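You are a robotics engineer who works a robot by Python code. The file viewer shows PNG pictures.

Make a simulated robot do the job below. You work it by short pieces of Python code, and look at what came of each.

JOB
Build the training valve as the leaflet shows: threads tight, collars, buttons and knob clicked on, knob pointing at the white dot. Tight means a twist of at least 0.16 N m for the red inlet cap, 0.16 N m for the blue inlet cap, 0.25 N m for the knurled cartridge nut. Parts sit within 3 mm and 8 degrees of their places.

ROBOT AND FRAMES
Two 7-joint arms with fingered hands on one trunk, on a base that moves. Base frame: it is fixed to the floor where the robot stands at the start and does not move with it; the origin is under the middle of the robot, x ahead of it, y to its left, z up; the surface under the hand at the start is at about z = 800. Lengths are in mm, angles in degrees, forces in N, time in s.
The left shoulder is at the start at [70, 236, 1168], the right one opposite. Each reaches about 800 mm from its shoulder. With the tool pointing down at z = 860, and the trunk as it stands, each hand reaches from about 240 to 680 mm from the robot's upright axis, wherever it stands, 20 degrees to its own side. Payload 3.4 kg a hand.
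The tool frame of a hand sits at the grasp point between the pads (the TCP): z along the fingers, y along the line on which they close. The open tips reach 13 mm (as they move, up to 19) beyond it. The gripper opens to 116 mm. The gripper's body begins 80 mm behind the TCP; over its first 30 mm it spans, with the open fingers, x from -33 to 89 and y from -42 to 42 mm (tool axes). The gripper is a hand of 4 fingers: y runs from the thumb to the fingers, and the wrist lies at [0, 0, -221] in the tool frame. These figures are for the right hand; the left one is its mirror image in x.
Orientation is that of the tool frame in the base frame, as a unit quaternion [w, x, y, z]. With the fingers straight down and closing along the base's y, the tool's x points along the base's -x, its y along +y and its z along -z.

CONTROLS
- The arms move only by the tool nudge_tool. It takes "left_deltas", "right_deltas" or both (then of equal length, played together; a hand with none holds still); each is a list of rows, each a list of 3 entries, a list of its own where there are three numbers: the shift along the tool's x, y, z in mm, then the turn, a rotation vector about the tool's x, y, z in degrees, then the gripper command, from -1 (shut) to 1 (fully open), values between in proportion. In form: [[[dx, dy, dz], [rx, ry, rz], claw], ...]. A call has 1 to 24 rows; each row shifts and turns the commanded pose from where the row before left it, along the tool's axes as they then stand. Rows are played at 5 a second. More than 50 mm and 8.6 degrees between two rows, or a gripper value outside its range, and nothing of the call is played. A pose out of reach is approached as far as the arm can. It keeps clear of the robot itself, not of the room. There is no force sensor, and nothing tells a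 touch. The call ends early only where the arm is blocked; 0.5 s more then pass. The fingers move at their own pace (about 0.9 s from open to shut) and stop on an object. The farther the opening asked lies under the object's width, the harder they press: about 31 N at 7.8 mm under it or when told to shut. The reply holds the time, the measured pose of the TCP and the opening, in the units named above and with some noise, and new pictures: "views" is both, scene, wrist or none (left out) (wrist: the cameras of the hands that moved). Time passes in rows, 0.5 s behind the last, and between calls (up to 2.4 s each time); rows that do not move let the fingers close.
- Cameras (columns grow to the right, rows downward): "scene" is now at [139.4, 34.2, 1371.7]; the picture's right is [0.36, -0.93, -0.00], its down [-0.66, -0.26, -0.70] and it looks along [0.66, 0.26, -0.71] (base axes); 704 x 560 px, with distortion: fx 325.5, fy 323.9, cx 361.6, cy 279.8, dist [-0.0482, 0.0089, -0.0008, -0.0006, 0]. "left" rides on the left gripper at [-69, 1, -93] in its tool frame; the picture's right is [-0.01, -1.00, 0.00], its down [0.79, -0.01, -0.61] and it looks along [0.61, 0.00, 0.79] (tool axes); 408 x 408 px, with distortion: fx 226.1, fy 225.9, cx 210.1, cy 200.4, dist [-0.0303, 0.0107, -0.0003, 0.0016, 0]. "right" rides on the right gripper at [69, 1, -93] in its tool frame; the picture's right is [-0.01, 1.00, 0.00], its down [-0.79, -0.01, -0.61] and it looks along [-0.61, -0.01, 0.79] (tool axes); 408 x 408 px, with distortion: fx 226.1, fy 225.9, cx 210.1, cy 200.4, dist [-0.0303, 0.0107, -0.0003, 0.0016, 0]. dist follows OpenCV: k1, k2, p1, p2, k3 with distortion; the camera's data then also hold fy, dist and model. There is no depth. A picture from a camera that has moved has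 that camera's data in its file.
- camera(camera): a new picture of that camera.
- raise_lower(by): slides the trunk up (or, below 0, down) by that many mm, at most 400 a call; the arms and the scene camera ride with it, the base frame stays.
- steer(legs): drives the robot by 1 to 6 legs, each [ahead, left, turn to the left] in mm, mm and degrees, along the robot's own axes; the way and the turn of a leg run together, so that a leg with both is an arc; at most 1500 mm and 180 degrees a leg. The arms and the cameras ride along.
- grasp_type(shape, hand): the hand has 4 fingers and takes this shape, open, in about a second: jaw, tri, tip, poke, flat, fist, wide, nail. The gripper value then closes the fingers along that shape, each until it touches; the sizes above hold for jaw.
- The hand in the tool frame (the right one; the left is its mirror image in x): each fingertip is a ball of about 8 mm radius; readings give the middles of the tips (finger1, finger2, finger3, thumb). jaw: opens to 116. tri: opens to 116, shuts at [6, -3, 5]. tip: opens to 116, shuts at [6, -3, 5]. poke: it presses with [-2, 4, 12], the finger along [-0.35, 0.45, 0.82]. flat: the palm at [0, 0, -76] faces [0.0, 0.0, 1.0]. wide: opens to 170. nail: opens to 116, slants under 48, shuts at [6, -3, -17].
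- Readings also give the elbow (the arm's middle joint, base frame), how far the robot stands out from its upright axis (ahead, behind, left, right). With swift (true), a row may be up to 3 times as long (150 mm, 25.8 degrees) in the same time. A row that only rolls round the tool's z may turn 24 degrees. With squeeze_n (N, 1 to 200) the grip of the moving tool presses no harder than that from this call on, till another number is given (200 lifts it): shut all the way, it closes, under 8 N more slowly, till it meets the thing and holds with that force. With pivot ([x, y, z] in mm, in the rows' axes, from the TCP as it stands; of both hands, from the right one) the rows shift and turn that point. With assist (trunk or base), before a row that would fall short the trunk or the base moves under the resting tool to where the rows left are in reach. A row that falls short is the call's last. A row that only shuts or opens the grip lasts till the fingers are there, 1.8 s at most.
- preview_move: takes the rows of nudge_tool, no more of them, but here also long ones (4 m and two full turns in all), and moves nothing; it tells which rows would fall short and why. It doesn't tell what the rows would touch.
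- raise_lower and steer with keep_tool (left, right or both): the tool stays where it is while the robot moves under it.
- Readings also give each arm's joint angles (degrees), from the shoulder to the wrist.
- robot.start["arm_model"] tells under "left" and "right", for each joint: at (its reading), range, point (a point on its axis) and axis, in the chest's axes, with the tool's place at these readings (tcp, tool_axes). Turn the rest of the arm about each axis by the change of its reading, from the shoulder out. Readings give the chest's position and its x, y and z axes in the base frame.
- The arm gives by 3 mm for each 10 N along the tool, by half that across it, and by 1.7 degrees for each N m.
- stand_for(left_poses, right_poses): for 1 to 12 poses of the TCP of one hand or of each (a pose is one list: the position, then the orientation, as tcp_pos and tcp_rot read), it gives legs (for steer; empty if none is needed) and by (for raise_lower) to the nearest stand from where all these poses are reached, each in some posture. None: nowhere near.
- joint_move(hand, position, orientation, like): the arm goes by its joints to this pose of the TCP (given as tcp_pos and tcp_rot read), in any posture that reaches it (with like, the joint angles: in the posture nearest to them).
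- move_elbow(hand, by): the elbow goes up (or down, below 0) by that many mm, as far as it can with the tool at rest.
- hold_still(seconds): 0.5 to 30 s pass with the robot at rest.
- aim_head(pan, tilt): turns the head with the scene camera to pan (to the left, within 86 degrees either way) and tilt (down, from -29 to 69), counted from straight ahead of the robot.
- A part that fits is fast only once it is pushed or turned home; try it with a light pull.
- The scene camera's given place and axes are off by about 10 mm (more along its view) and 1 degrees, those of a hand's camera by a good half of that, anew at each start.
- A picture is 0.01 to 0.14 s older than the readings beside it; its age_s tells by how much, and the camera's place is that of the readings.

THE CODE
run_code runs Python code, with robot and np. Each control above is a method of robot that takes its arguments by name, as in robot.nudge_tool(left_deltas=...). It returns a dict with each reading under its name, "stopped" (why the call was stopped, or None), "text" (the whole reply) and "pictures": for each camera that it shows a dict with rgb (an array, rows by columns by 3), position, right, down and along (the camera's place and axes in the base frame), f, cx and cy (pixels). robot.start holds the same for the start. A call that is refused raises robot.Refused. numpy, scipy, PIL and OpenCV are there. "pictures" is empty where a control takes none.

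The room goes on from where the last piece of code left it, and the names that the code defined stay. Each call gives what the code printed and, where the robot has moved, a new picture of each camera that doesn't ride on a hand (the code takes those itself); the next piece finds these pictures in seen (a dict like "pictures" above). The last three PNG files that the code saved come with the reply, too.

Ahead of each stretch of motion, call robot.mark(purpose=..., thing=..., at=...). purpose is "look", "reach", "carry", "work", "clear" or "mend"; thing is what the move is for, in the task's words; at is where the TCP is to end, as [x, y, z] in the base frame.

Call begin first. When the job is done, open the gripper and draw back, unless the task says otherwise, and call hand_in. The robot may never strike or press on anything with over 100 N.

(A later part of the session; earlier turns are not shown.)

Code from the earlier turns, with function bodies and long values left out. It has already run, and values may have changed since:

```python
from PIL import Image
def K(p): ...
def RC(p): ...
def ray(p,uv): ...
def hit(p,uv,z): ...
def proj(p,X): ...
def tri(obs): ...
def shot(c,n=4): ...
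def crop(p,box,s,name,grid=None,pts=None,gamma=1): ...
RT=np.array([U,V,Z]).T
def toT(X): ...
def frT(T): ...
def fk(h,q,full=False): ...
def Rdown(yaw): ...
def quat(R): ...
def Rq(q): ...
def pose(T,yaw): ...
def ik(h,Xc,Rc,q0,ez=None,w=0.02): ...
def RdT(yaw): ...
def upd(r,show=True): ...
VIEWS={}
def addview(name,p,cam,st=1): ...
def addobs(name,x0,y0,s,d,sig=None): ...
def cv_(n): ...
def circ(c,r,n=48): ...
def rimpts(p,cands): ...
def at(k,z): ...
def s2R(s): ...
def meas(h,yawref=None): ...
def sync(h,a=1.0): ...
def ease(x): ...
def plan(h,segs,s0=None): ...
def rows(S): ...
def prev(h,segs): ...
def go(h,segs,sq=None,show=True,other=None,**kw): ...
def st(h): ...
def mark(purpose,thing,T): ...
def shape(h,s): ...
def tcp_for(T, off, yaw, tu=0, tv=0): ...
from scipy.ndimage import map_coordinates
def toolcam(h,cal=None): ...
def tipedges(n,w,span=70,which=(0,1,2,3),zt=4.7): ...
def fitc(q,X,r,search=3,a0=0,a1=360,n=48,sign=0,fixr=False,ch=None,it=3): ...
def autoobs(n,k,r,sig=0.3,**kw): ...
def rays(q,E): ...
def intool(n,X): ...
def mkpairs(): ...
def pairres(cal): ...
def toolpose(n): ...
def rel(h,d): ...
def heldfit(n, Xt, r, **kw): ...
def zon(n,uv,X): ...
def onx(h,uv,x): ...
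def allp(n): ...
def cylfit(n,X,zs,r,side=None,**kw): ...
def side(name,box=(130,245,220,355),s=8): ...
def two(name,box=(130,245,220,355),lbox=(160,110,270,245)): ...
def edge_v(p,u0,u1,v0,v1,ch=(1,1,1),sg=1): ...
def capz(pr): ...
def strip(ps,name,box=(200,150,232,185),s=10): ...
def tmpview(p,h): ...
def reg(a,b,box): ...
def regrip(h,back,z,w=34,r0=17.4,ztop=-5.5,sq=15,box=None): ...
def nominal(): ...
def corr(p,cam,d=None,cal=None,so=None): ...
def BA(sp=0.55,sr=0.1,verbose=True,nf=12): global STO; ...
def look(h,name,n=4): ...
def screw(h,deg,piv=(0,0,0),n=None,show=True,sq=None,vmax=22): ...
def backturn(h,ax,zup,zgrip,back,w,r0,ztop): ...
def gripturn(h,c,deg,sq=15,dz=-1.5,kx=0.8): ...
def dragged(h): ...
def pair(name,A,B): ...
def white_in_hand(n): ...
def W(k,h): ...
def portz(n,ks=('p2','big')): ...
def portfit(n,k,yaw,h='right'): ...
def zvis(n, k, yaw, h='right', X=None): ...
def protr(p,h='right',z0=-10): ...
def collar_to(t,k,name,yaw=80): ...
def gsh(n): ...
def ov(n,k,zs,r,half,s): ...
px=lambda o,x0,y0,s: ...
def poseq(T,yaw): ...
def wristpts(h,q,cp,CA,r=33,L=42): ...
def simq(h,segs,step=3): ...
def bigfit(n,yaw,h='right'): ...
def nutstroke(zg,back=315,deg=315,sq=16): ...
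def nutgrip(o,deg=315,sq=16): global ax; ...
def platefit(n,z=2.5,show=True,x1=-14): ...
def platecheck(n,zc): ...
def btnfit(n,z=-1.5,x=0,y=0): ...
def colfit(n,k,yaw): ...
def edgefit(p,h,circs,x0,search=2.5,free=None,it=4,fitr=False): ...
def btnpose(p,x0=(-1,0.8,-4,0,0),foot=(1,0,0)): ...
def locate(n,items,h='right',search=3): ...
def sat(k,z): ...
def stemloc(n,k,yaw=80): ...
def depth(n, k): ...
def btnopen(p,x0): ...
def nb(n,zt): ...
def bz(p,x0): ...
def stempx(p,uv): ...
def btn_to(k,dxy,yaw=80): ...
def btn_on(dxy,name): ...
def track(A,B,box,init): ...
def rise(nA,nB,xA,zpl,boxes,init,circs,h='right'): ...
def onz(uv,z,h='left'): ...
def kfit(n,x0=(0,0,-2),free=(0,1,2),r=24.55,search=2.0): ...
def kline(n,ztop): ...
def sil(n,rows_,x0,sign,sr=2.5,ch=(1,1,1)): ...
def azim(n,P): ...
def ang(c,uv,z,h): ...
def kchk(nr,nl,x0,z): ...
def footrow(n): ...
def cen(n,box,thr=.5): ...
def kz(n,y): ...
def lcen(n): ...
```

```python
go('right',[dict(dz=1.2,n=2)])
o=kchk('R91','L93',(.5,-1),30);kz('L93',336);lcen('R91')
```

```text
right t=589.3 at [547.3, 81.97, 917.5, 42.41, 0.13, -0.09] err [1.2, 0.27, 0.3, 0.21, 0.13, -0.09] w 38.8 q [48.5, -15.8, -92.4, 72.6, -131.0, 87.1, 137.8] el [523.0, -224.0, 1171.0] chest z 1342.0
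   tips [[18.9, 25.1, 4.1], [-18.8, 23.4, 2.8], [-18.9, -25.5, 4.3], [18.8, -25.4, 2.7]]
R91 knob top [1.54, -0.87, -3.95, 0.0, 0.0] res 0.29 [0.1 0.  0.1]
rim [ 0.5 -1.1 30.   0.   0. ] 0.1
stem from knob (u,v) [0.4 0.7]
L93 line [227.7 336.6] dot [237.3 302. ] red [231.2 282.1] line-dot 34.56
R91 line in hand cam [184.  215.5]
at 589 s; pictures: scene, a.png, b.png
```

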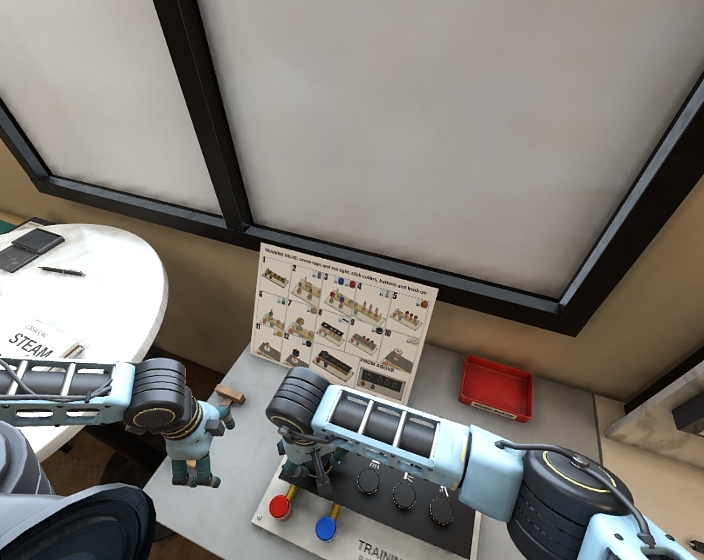

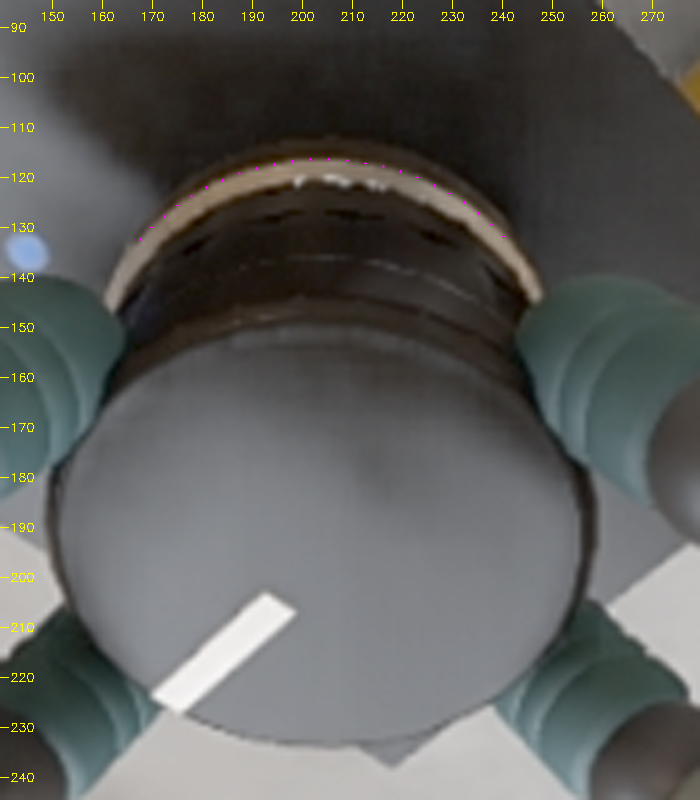

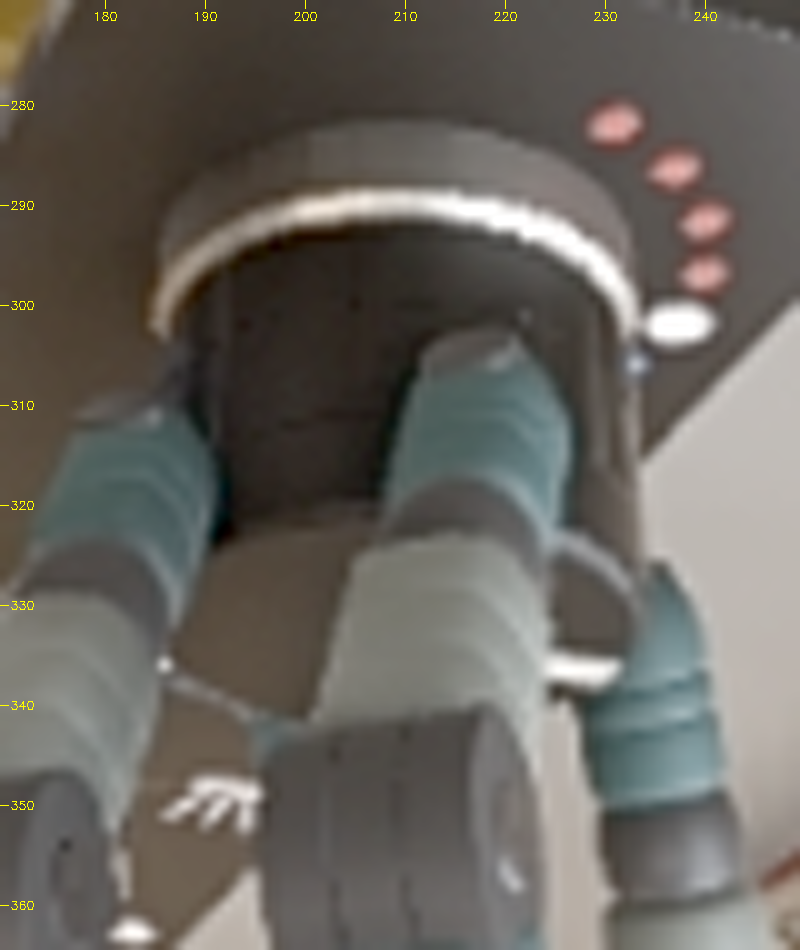

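```python
go('right',[dict(dz=1.2,n=2)])
o=kchk('R92','L94',(.5,-1),30);kz('L94',336);lcen('R92')
```

```text
right t=589.9 at [547.4, 81.94, 917.7, 42.41, 0.13, -0.09] err [1.3, 0.24, -0.7, 0.21, 0.13, -0.09] w 38.8 q [48.5, -15.8, -92.4, 72.7, -131.0, 87.1, 137.8] el [523.0, -224.0, 1171.0] chest z 1342.0
   tips [[18.9, 25.1, 4.1], [-18.8, 23.4, 2.8], [-18.9, -25.5, 4.3], [18.8, -25.4, 2.7]]
R92 knob top [1.5, -0.8, -3.72, 0.0, 0.0] res 0.25 [0.1 0.  0.1]
rim [ 0.5 -1.1 30.   0.   0. ] 0.1
stem from knob (u,v) [0.3 0.7]
L94 line [227.7 336.7] dot [237.2 302. ] red [231.1 282.2] line-dot 34.63
R92 line in hand cam [184.2 215.2]
at 590 s; pictures: scene, a.png, b.png
```

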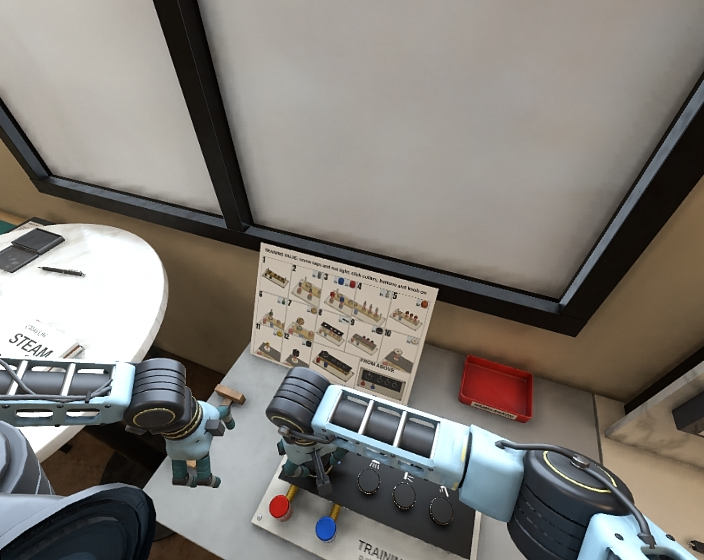

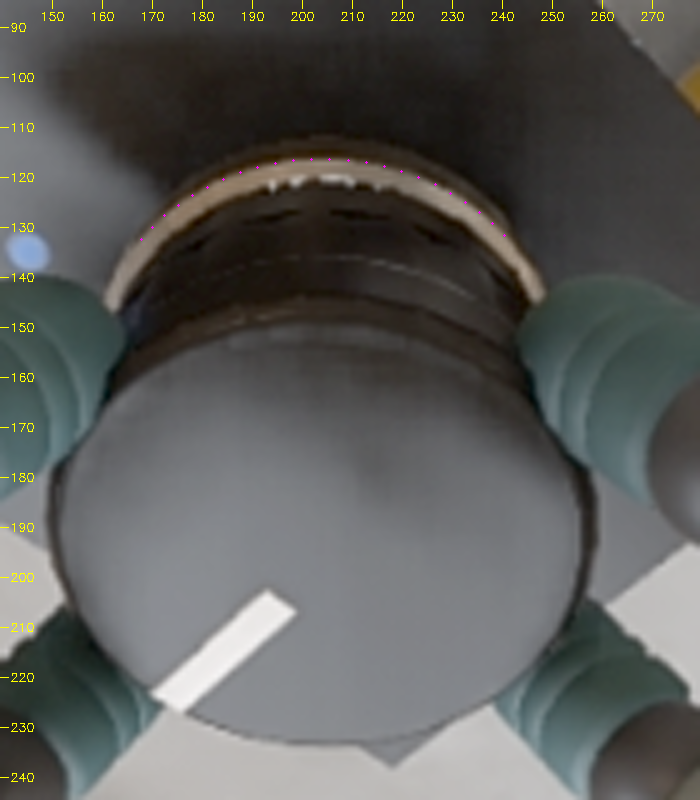

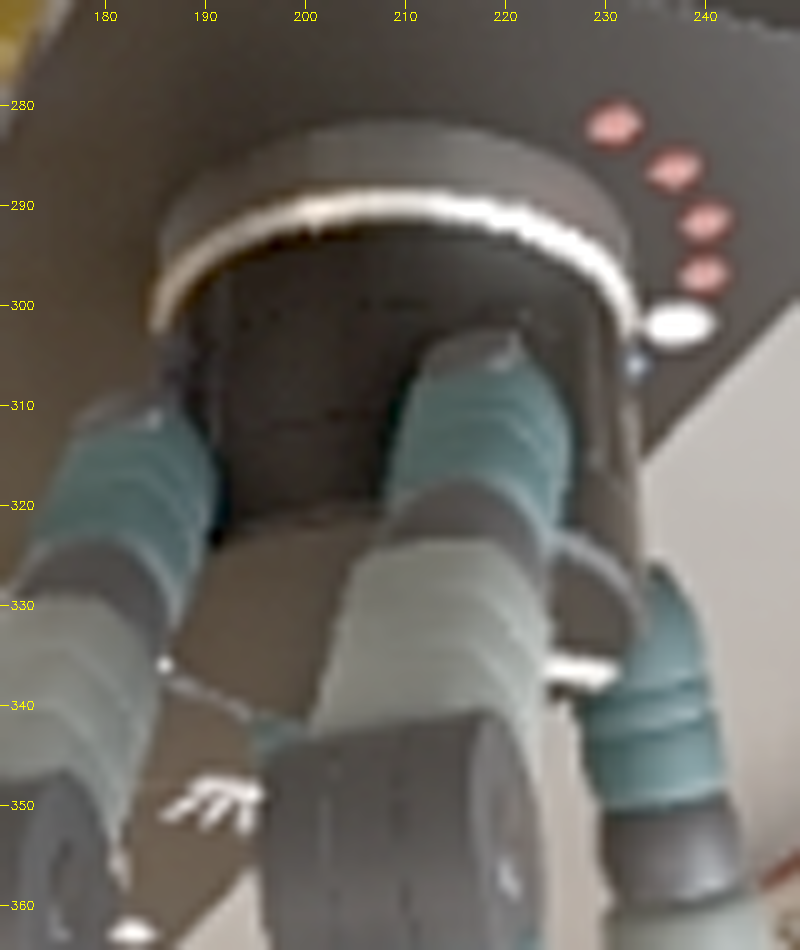

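```python
mark('clear','knob',[560,-180,1000])
go('right',[dict(dz=-3,n=2),dict(w=66,n=4),dict(z=965,n=5,ov=1)],sq=200)
p=look('right','R93',6)
pl=look('left','L95',6);kz('L95',336)
crop(p,(0,0,408,408),2,'a.png',gamma=.7)
crop(pl,(130,230,290,380),6,'b.png',grid=10,gamma=.6)
```

```text
right t=593.1 at [547.77, 81.79, 966.9, 42.25, 0.04, -0.23] err [1.67, 0.09, 1.9, 0.05, 0.04, -0.23] w 64.5 q [52.1, -15.3, -88.6, 79.3, -128.4, 93.7, 140.4] el [537.0, -225.0, 1185.0] chest z 1342.1
   tips [[19.1, 40.7, 4.7], [-18.9, 40.9, 5.9], [-19.5, -41.0, 4.4], [19.6, -39.8, 3.6]]
L95 line [227.7 338.5] dot [237.3 302.1] red [231.2 282.2] line-dot 36.44
at 593 s; pictures: scene, a.png, b.png
```

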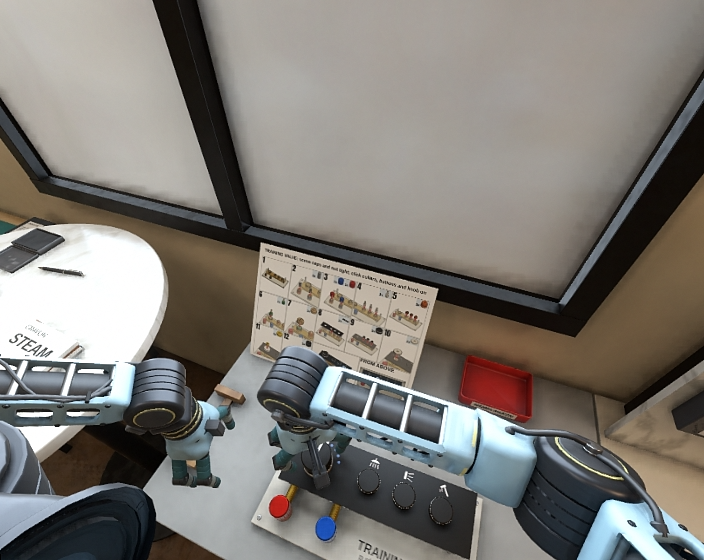

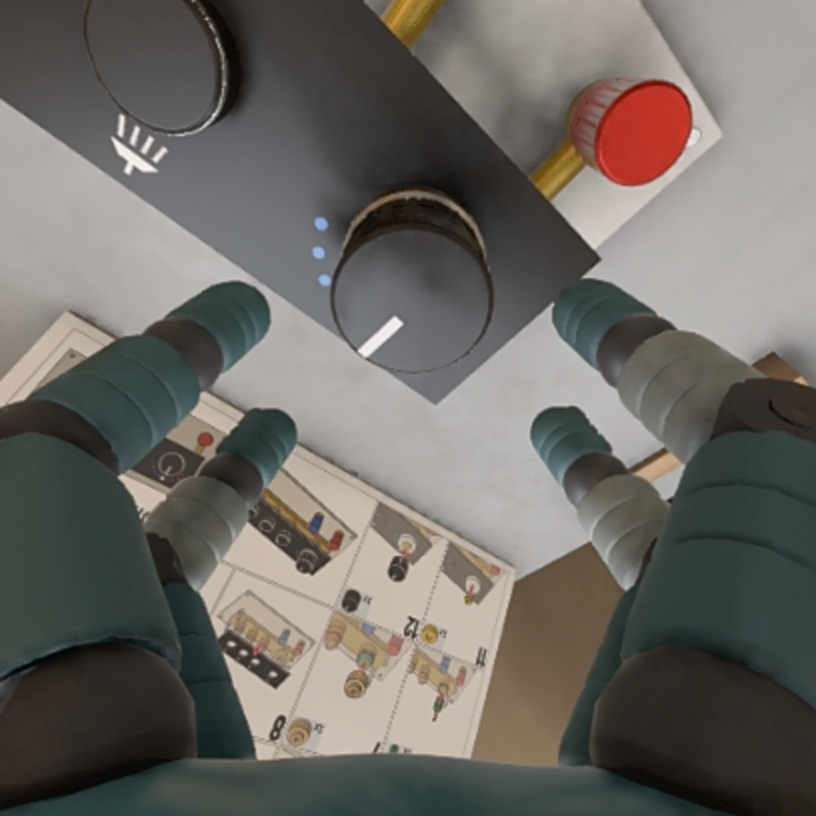

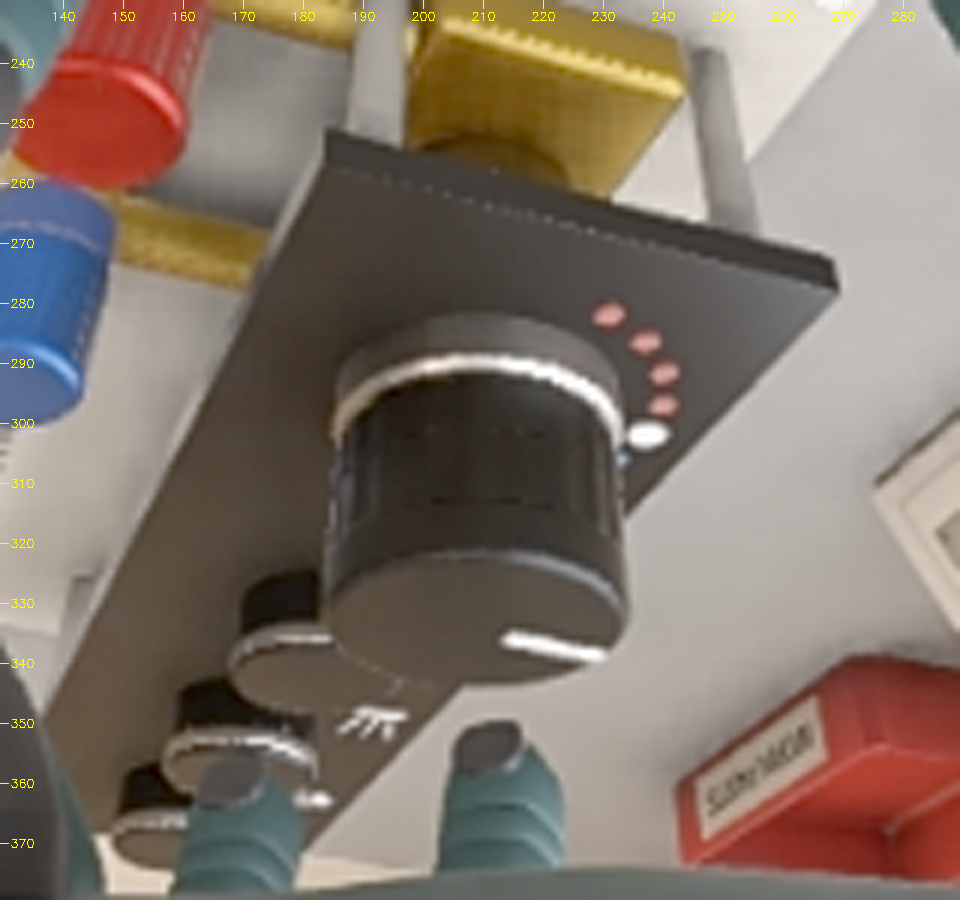

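```python
p=VIEWS['R93']['p']
a=onz((207,114),45,'right');b=onz((206,186),45,'right');c=(a+b)/2
o=edgefit(p,'right',[(24.55,0,[(0,356)],None)],[*c,0,0],search=1.5,free=[0,1,2]);print('knob',o['x'].round(2),o['res'])
o2=edgefit(p,'right',[(28,2,[(-46,46)],(-1,-1,-1))],[0.5,-1,79,0,0],search=2.5,free=[0,1]);print('rim',o2['x'].round(2),round(o2['res'],2))
A=p['rgb'].astype(float).sum(2);t=toolcam('right');out=[]
for r in (10,13,16,19,22):
    an=np.radians(np.arange(-170,-100,.25));P=proj(t,o['x'][:3]+np.c_[r*np.cos(an),r*np.sin(an),0*an])
    g=map_coordinates(A,[P[:,1],P[:,0]],order=1);g=np.clip(g-(g.max()+np.median(g))/2,0,None);out.append(np.degrees((g*an).sum()/g.sum()))
print(np.round(out,1))
crop(p,(150,85,260,195),8,'a.png',grid=10,gamma=.55,pts=np.vstack([o['M'],o2['M']]))
im=np.hstack([crop(VIEWS[n]['p'],(180,278,245,350),9,None,grid=10,gamma=.5) for n in ('L94','L95')]);Image.fromarray(im).save('b.png')
```

```text
knob [ 1.7 -0.9 42.9  0.   0. ] 0.20214561497144695
rim [ 0.4 -0.8 79.   0.   0. ] 0.1
[-135.1 -134.9 -134.7 -134.5 -134.6]
at 593 s; pictures: a.png, b.png
```

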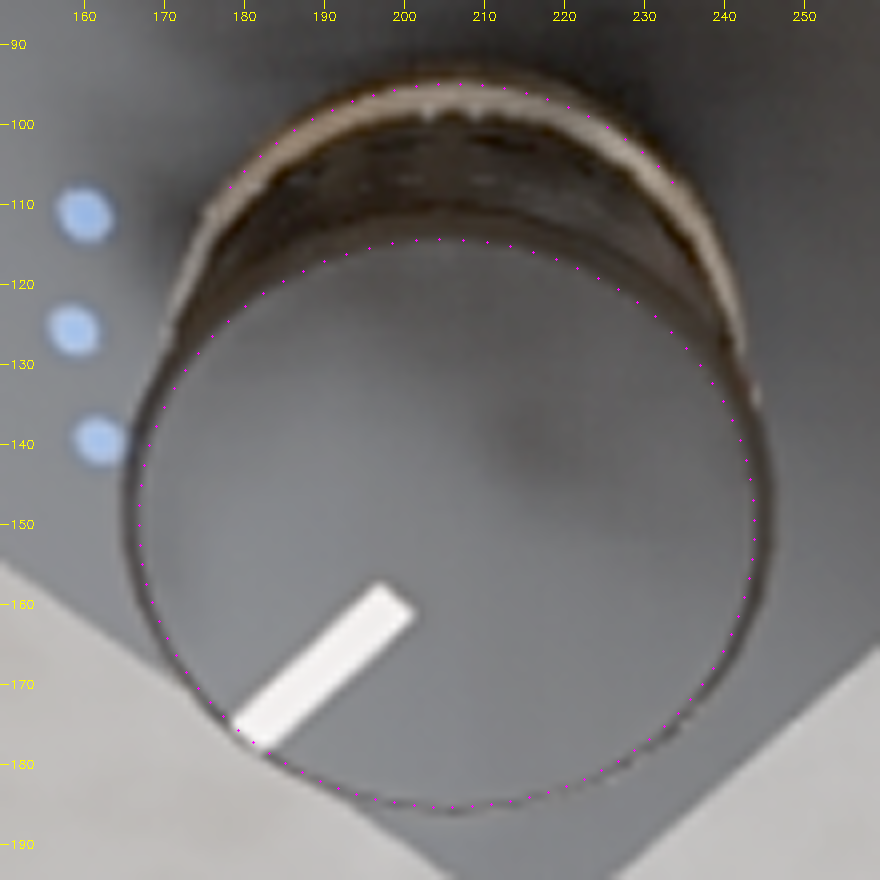

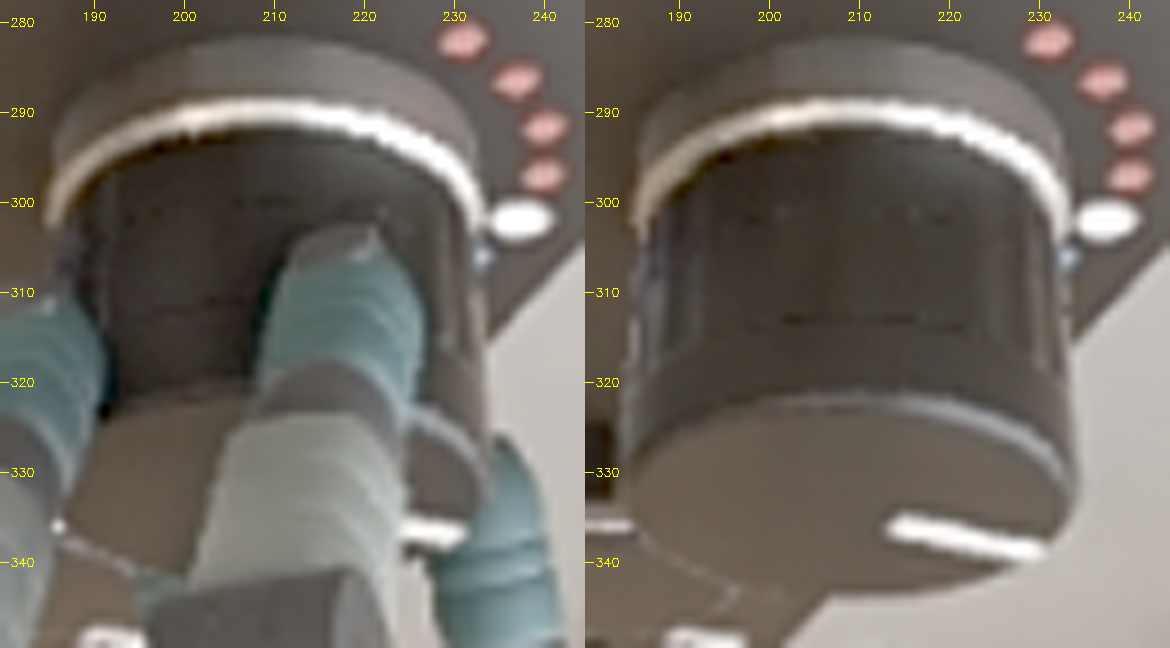

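```python
mark('mend','knob',[547.3,82,919])
go('right',[dict(z=916.8,w=52,n=5),dict(w=44,n=1),dict(w=0,n=1),dict(n=3)],sq=18)
p=look('right','R94',6);pl=look('left','L96',6);kz('L96',338)
print(kline('R94',0).round(1))
print('b4',np.round(ang((1.0,-0.4),cen('R94',(140,128,152,141),.5),42.5,'right'),1))
crop(p,(130,95,280,245),5,'a.png',grid=10,gamma=.6)
```

```text
right t=596.2 at [547.48, 82.44, 918.1, 42.25, -0.09, -0.13] err [1.38, 0.74, 1.3, 0.05, -0.09, -0.13] w 37.8 q [48.7, -16.1, -92.6, 72.4, -130.8, 86.9, 138.0] el [528.0, -220.0, 1172.0] chest z 1342.1
   tips [[18.7, 26.0, 4.0], [-17.8, 24.1, 4.1], [-18.5, -24.5, 3.5], [18.9, -25.8, 3.4]]
L96 line [227.5 338.4] dot [237.3 302.1] red [231.2 282.2] line-dot 36.38
R94 knob top [1.69, -0.56, -5.42, 0.0, 0.0] res 0.25 [0.1 0.  0.1]
[-135.9 -135.2 -135.1 -134.8 -134.8]
b4 [-70.1  39.8]
at 596 s; pictures: scene, a.png
```

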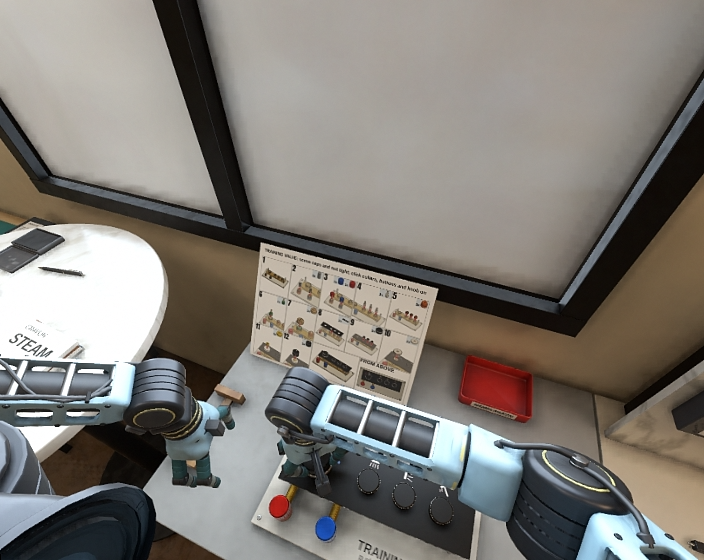

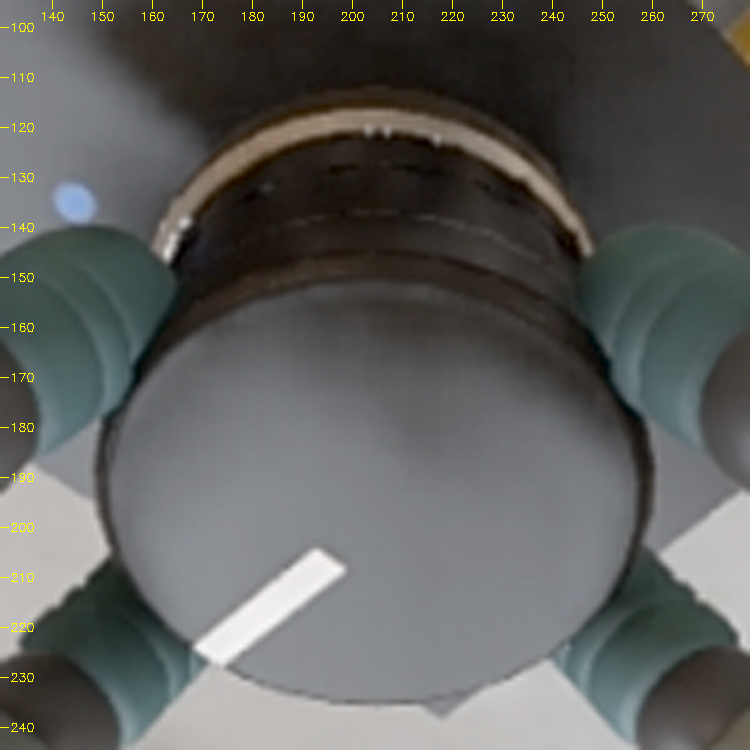

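```python
go('right',[dict(dz=8,dyaw=2.8,n=3),dict(n=1)])
pl=look('left','L97',4);kz('L97',344)
go('right',[dict(z=916.0,n=4)])
pl=look('left','L98',6);kz('L98',337)
p=look('right','R95',6);print(kline('R95',0).round(1))
print('b4',np.round(ang((1.0,-0.4),cen('R95',(138,124,153,141),.5),42.5,'right'),1))
crop(p,(130,95,280,245),5,'a.png',grid=10,gamma=.6)
```

```text
right t=597.2 at [548.13, 83.26, 926.1, 44.98, -0.11, -0.02] err [2.03, 1.56, 1.3, -0.02, -0.11, -0.02] w 37.8 q [49.7, -15.9, -92.3, 73.6, -129.8, 87.9, 135.7] el [528.0, -224.0, 1177.0] chest z 1342.1
   tips [[18.7, 26.0, 4.0], [-17.8, 24.1, 4.1], [-18.5, -24.5, 3.5], [18.9, -25.8, 3.4]]
L97 line [228.3 346.5] dot [237.3 302.1] red [231.2 282.2] line-dot 44.41
right t=598.6 at [546.89, 82.02, 916.9, 44.98, -0.11, -0.02] err [0.79, 0.32, 0.9, -0.02, -0.11, -0.02] w 37.8 q [49.2, -16.0, -92.9, 72.5, -130.1, 86.8, 135.2] el [525.0, -222.0, 1176.0] chest z 1342.1
   tips [[18.7, 26.0, 4.0], [-17.8, 24.1, 4.1], [-18.5, -24.5, 3.5], [18.9, -25.8, 3.4]]
L98 line [228.  338.9] dot [237.3 302. ] red [231.3 282.2] line-dot 36.88
R95 knob top [1.7, -0.54, -5.36, 0.0, 0.0] res 0.31 [0.1 0.  0.1]
[-135.9 -135.2 -135.2 -134.9 -134.9]
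b4 [-66.   39.1]
at 599 s; pictures: scene, a.png
```

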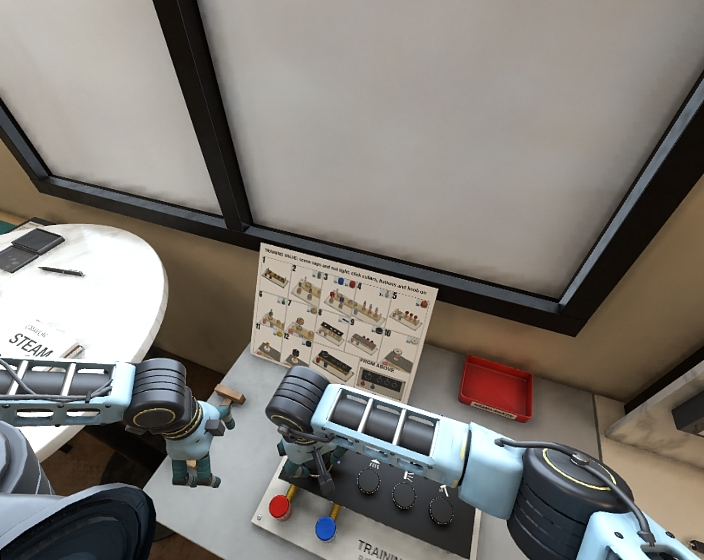

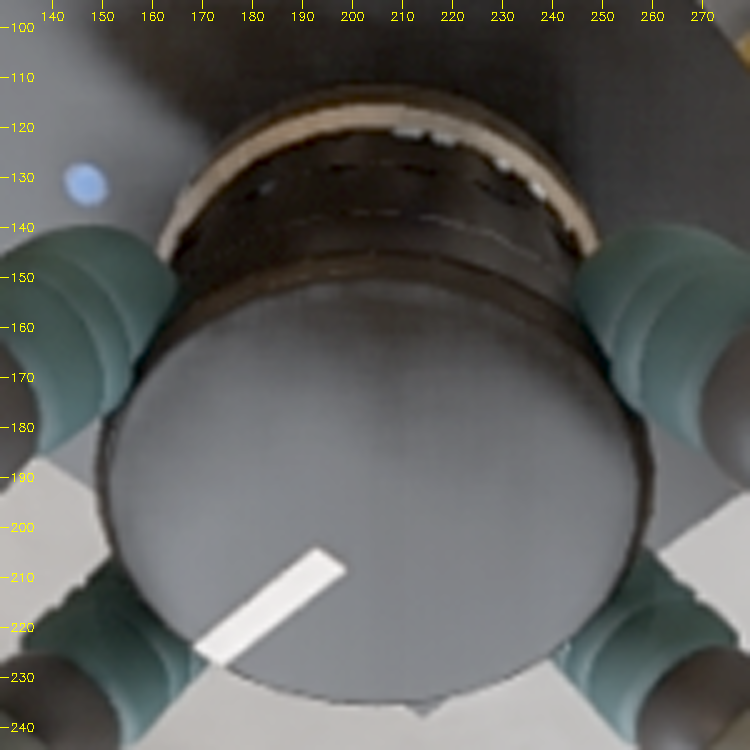

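```python
go('right',[dict(z=904.5,n=5),dict(n=2)])
pl=look('left','L99',6);kz('L99',336)
p=look('right','R96',6);print(kline('R96',0).round(1))
crop(pl,(180,278,245,350),9,'b.png',grid=10,gamma=.5)
```

```text
right t=600.1 at [546.53, 83.02, 915.2, 45.14, 0.05, -0.22] err [0.43, 1.32, 10.7, 0.14, 0.05, -0.22] w 38.1 q [51.1, -16.9, -95.3, 70.9, -127.5, 84.6, 136.0] el [527.0, -219.0, 1180.0] chest z 1342.6
   tips [[18.9, 25.0, 3.9], [-17.8, 24.1, 4.1], [-19.5, -26.2, 4.3], [18.9, -25.8, 3.4]]
L99 line [228.6 336.5] dot [238.1 301.8] red [232.1 281.7] line-dot 34.64
R96 knob top [1.77, -1.22, -6.48, 0.0, 0.0] res 0.30 [0.1 0.  0.1]
[-135.5 -134.9 -134.9 -134.7 -134.6]
at 600 s; pictures: scene, b.png
```

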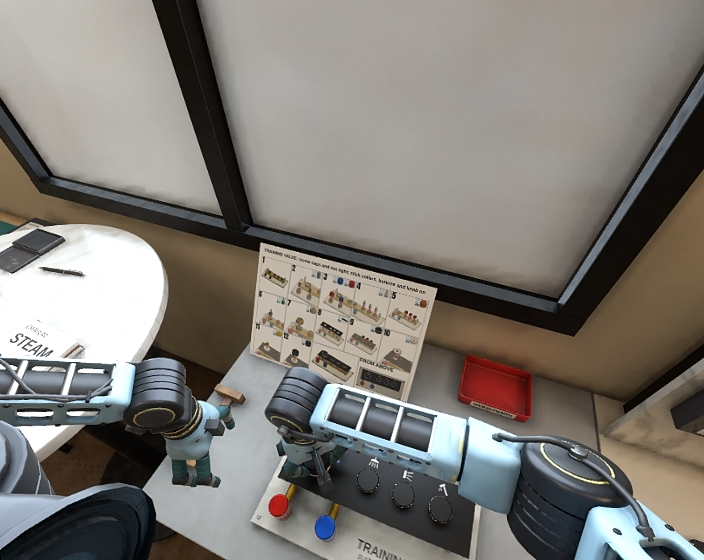

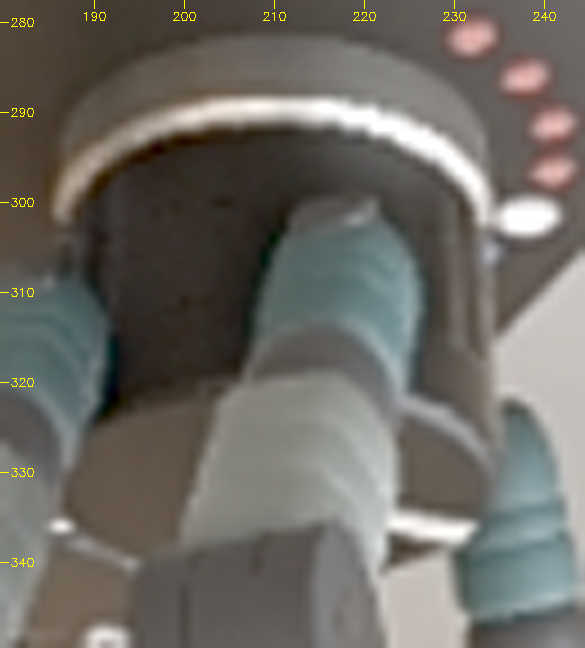

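```python
mark('clear','knob',[547,82,965])
go('right',[dict(z=912.5,n=3),dict(n=1),dict(w=60,n=4)])
pl=look('left','L100',6);kz('L100',336)
p=look('right','R97',6);print(kline('R97',0).round(1))
im=np.hstack([crop(VIEWS[n]['p'],(180,278,245,350),9,None,grid=10,gamma=.5) for n in ('L99','L100')]);Image.fromarray(im).save('b.png')
```

```text
right t=602.6 at [547.85, 82.83, 914.6, 44.98, -0.09, -0.14] err [1.75, 1.13, 2.1, -0.02, -0.09, -0.14] w 59.3 q [51.2, -16.4, -95.3, 71.6, -127.4, 84.7, 136.2] el [530.0, -220.0, 1181.0] chest z 1343.1
   tips [[18.6, 38.0, 5.4], [-18.9, 38.4, 4.9], [-18.7, -38.6, 5.4], [19.3, -37.5, 5.3]]
L100 line [227.9 336.6] dot [237.4 302. ] red [231.3 282. ] line-dot 34.64
R97 knob top [1.21, -0.26, -6.2, 0.0, 0.0] res 0.19 [0.1 0.  0.1]
[-135.  -134.6 -134.5 -134.4 -134.3]
at 603 s; pictures: scene, b.png
```

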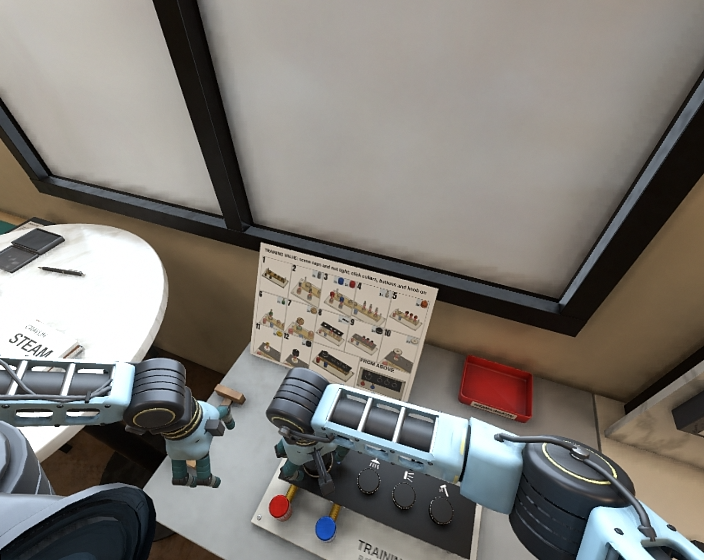

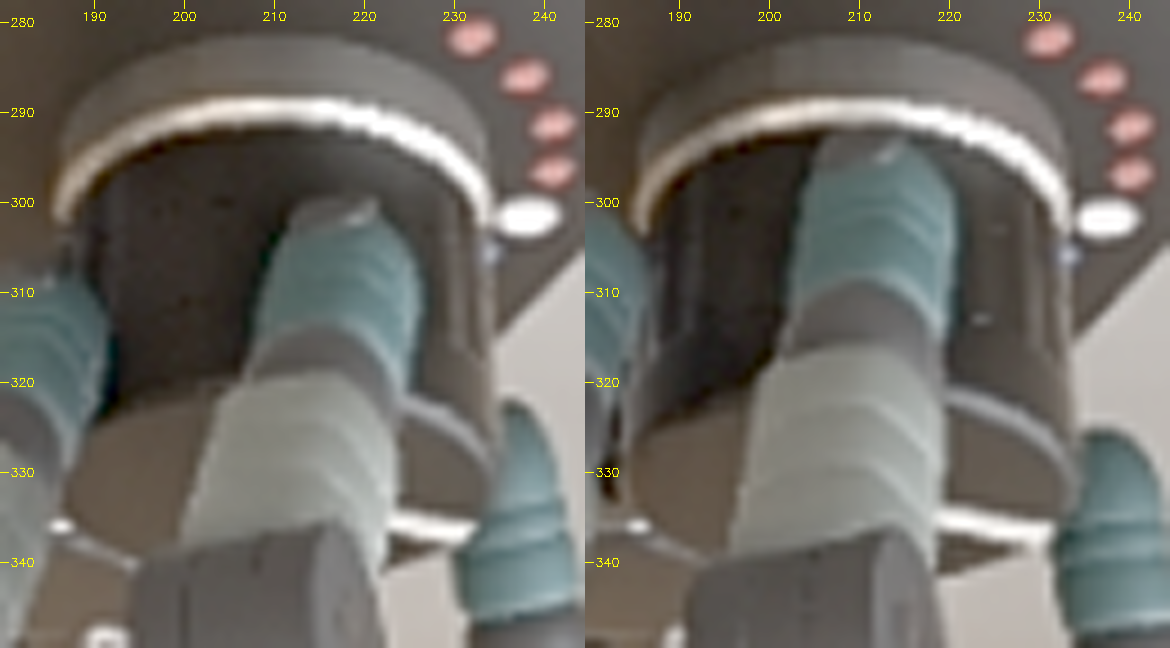

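```python
segs=[dict(z=985,n=5),dict(p=[560,-300],w=100,yaw=20,n=14,ov=2)]
Rw=rows(plan('right',segs));txt=robot.preview_move(right_deltas=Rw[:24])['text'];print(txt[:200])
if 'every row is in reach' in txt:
    mark('clear','knob',[560,-300,985])
    go('right',segs)
pl=look('left','L101',6);kz('L101',336)
s=shot('scene',8)
crop(pl,(110,170,300,385),4,'b.png',gamma=.7)
crop(s,(240,405,500,560),4,'a.png',gamma=.75)
crop(s,(245,235,445,415),5,'c.png',gamma=1)
```

```text
every row is in reach
right fingertips at the last pose, as now bent (base frame): [[593.0, -59.0, 981.0], [621.0, -34.0, 982.0], [672.0, -91.0, 981.0], [643.0, -116.0, 981.0]]
right t=606.7 at [561.23, -299.91, 987.0, 20.12, 0.11, -0.0] err [1.23, 0.09, 2.0, 0.12, 0.11, -0.0] w 101.5 q [49.4, 69.3, -79.6, 137.3, -120.0, 81.5, 138.6] el [426.0, -572.0, 1266.0] chest z 1343.2
   tips [[18.3, 57.5, 5.8], [-19.5, 58.4, 4.7], [-19.6, -58.5, 4.4], [17.7, -57.6, 5.3]]
L101 line [228.1 336.5] dot [237.5 301.9] red [231.4 281.8] line-dot 34.63
at 607 s; pictures: scene, b.png, a.png, c.png
```

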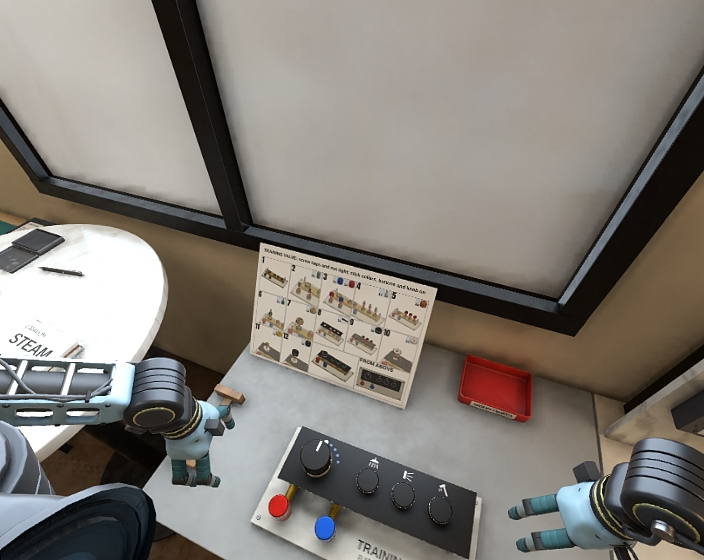

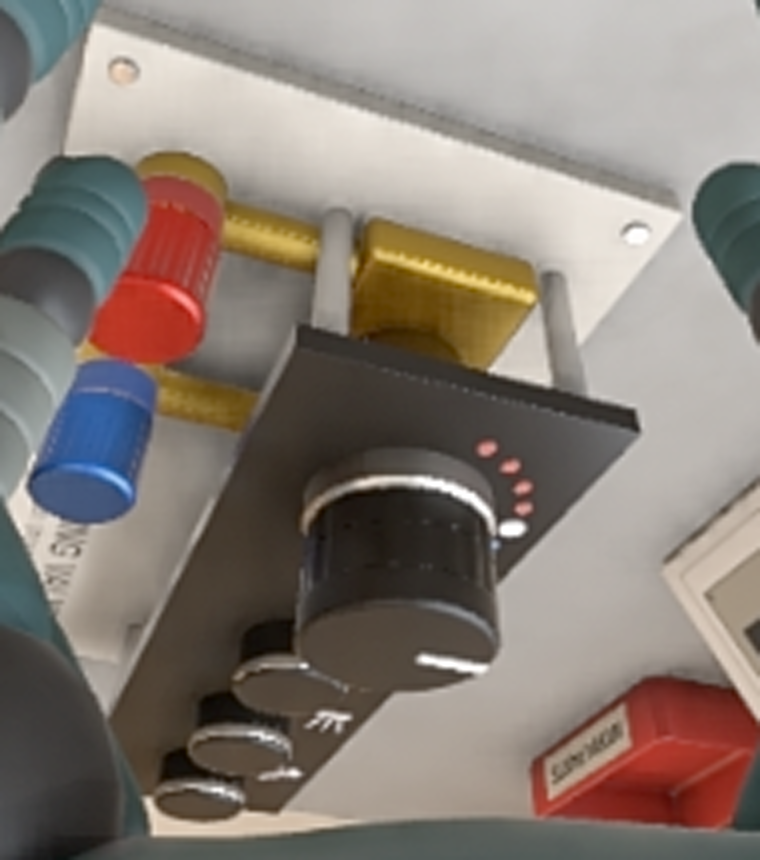

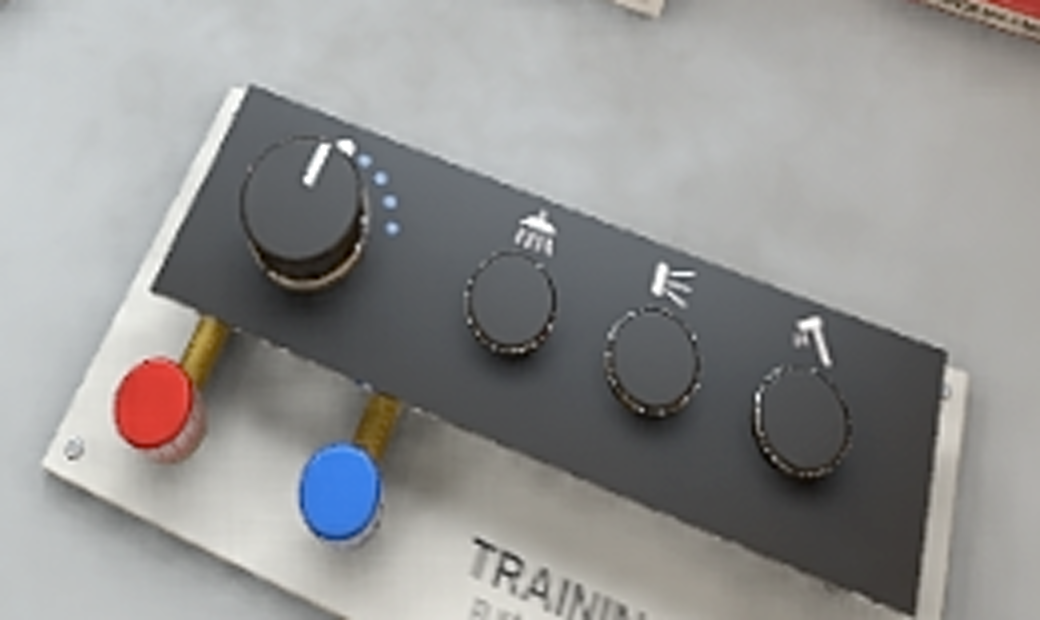

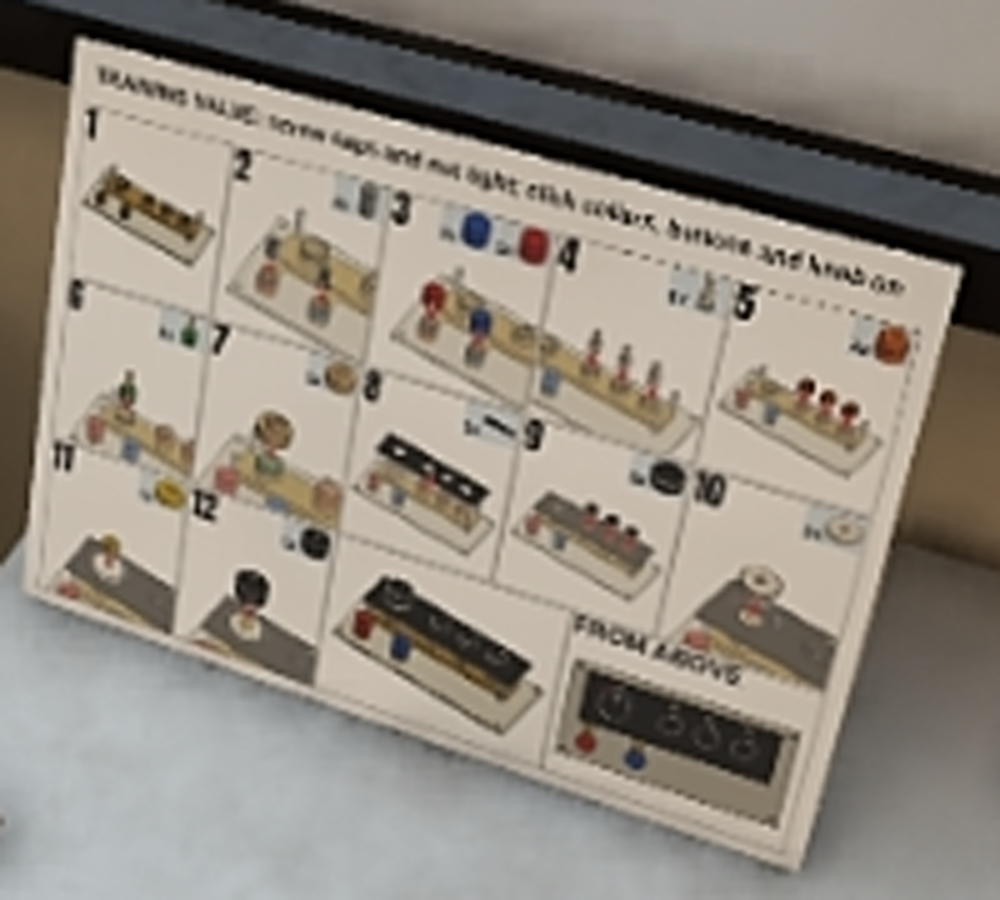

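```python
q=cv_('L101')
# near rim of each button in the side view
for nm,v,box in (('b1',-18.6,(174,331,182,340)),('b2',-83.6,(166,348,174,357)),('b3',-148.6,(156,362,164,370))):
    uv=cen('L101',box,.5);D=RT.T@rays(q,uv[None])[0];C=toT(q['position'])
    # intersect with the upright cylinder r=19.3 round the button's axis
    c=np.array([547.,v])-(np.array([547.1,80.6])-np.array([547.1,80.6]))
    a=D[:2]@D[:2];b=2*D[:2]@(C[:2]-c);cc=(C[:2]-c)@(C[:2]-c)-19.3**2;t=(-b-np.sqrt(b*b-4*a*cc))/(2*a)
    print(nm,uv.round(1),(C+t*D).round(1))
pr=look('right','R98',6)
crop(pr,(0,0,408,408),2,'a.png',gamma=.8)
im=np.hstack([crop(VIEWS[n]['p'],(140,318,205,380),9,None,grid=10,gamma=.6) for n in ('L83','L101')]);Image.fromarray(im).save('b.png')
Image.fromarray(np.hstack([robot.start['pictures']['scene']['rgb'],s['rgb']])).save('c.png')
```

```text
b1 [177.9 336. ] [535.   -3.5 893.1]
b2 [172.7 353. ] [545.2 -64.4 893. ]
b3 [163. 367.] [ 547.1 -129.3  893.4]
at 607 s; pictures: a.png, b.png, c.png
```

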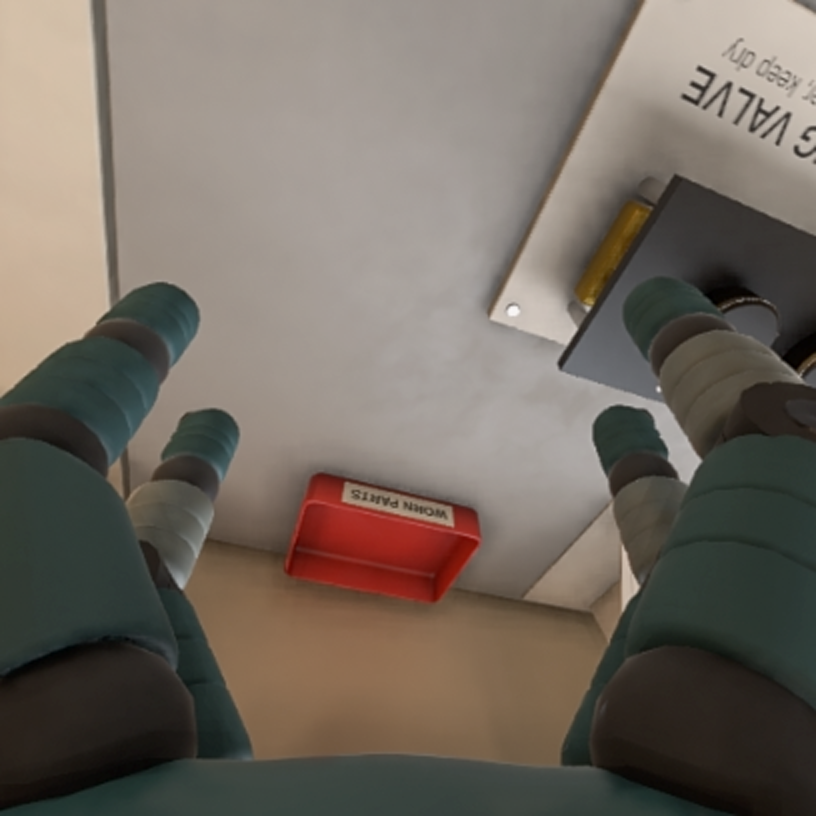

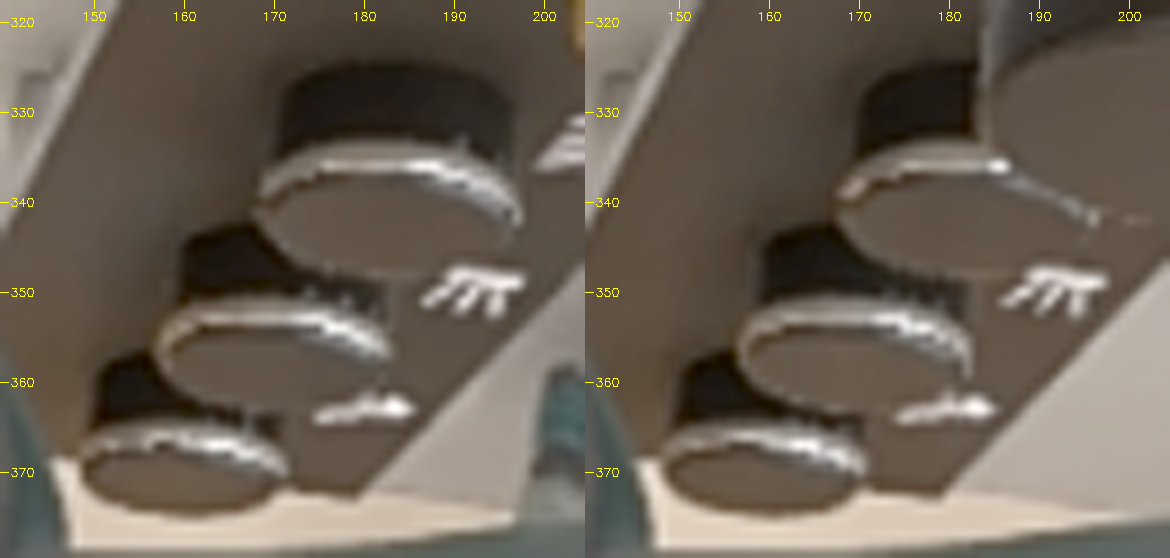

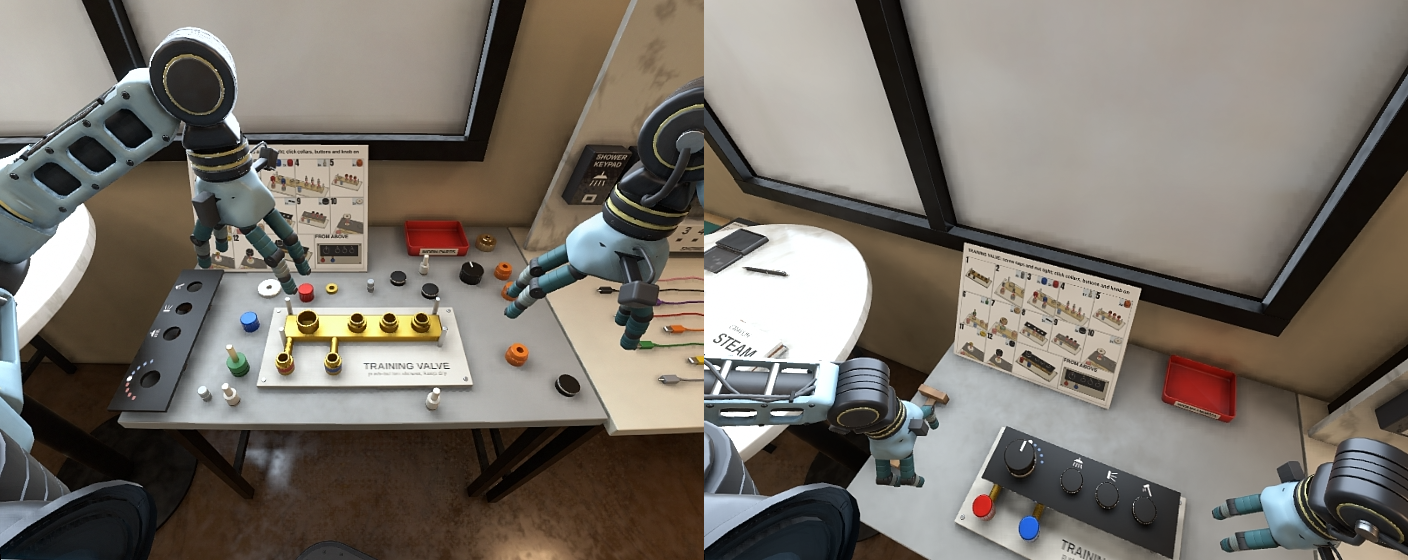

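Request:
hand_in()

```text
Handed in.
```

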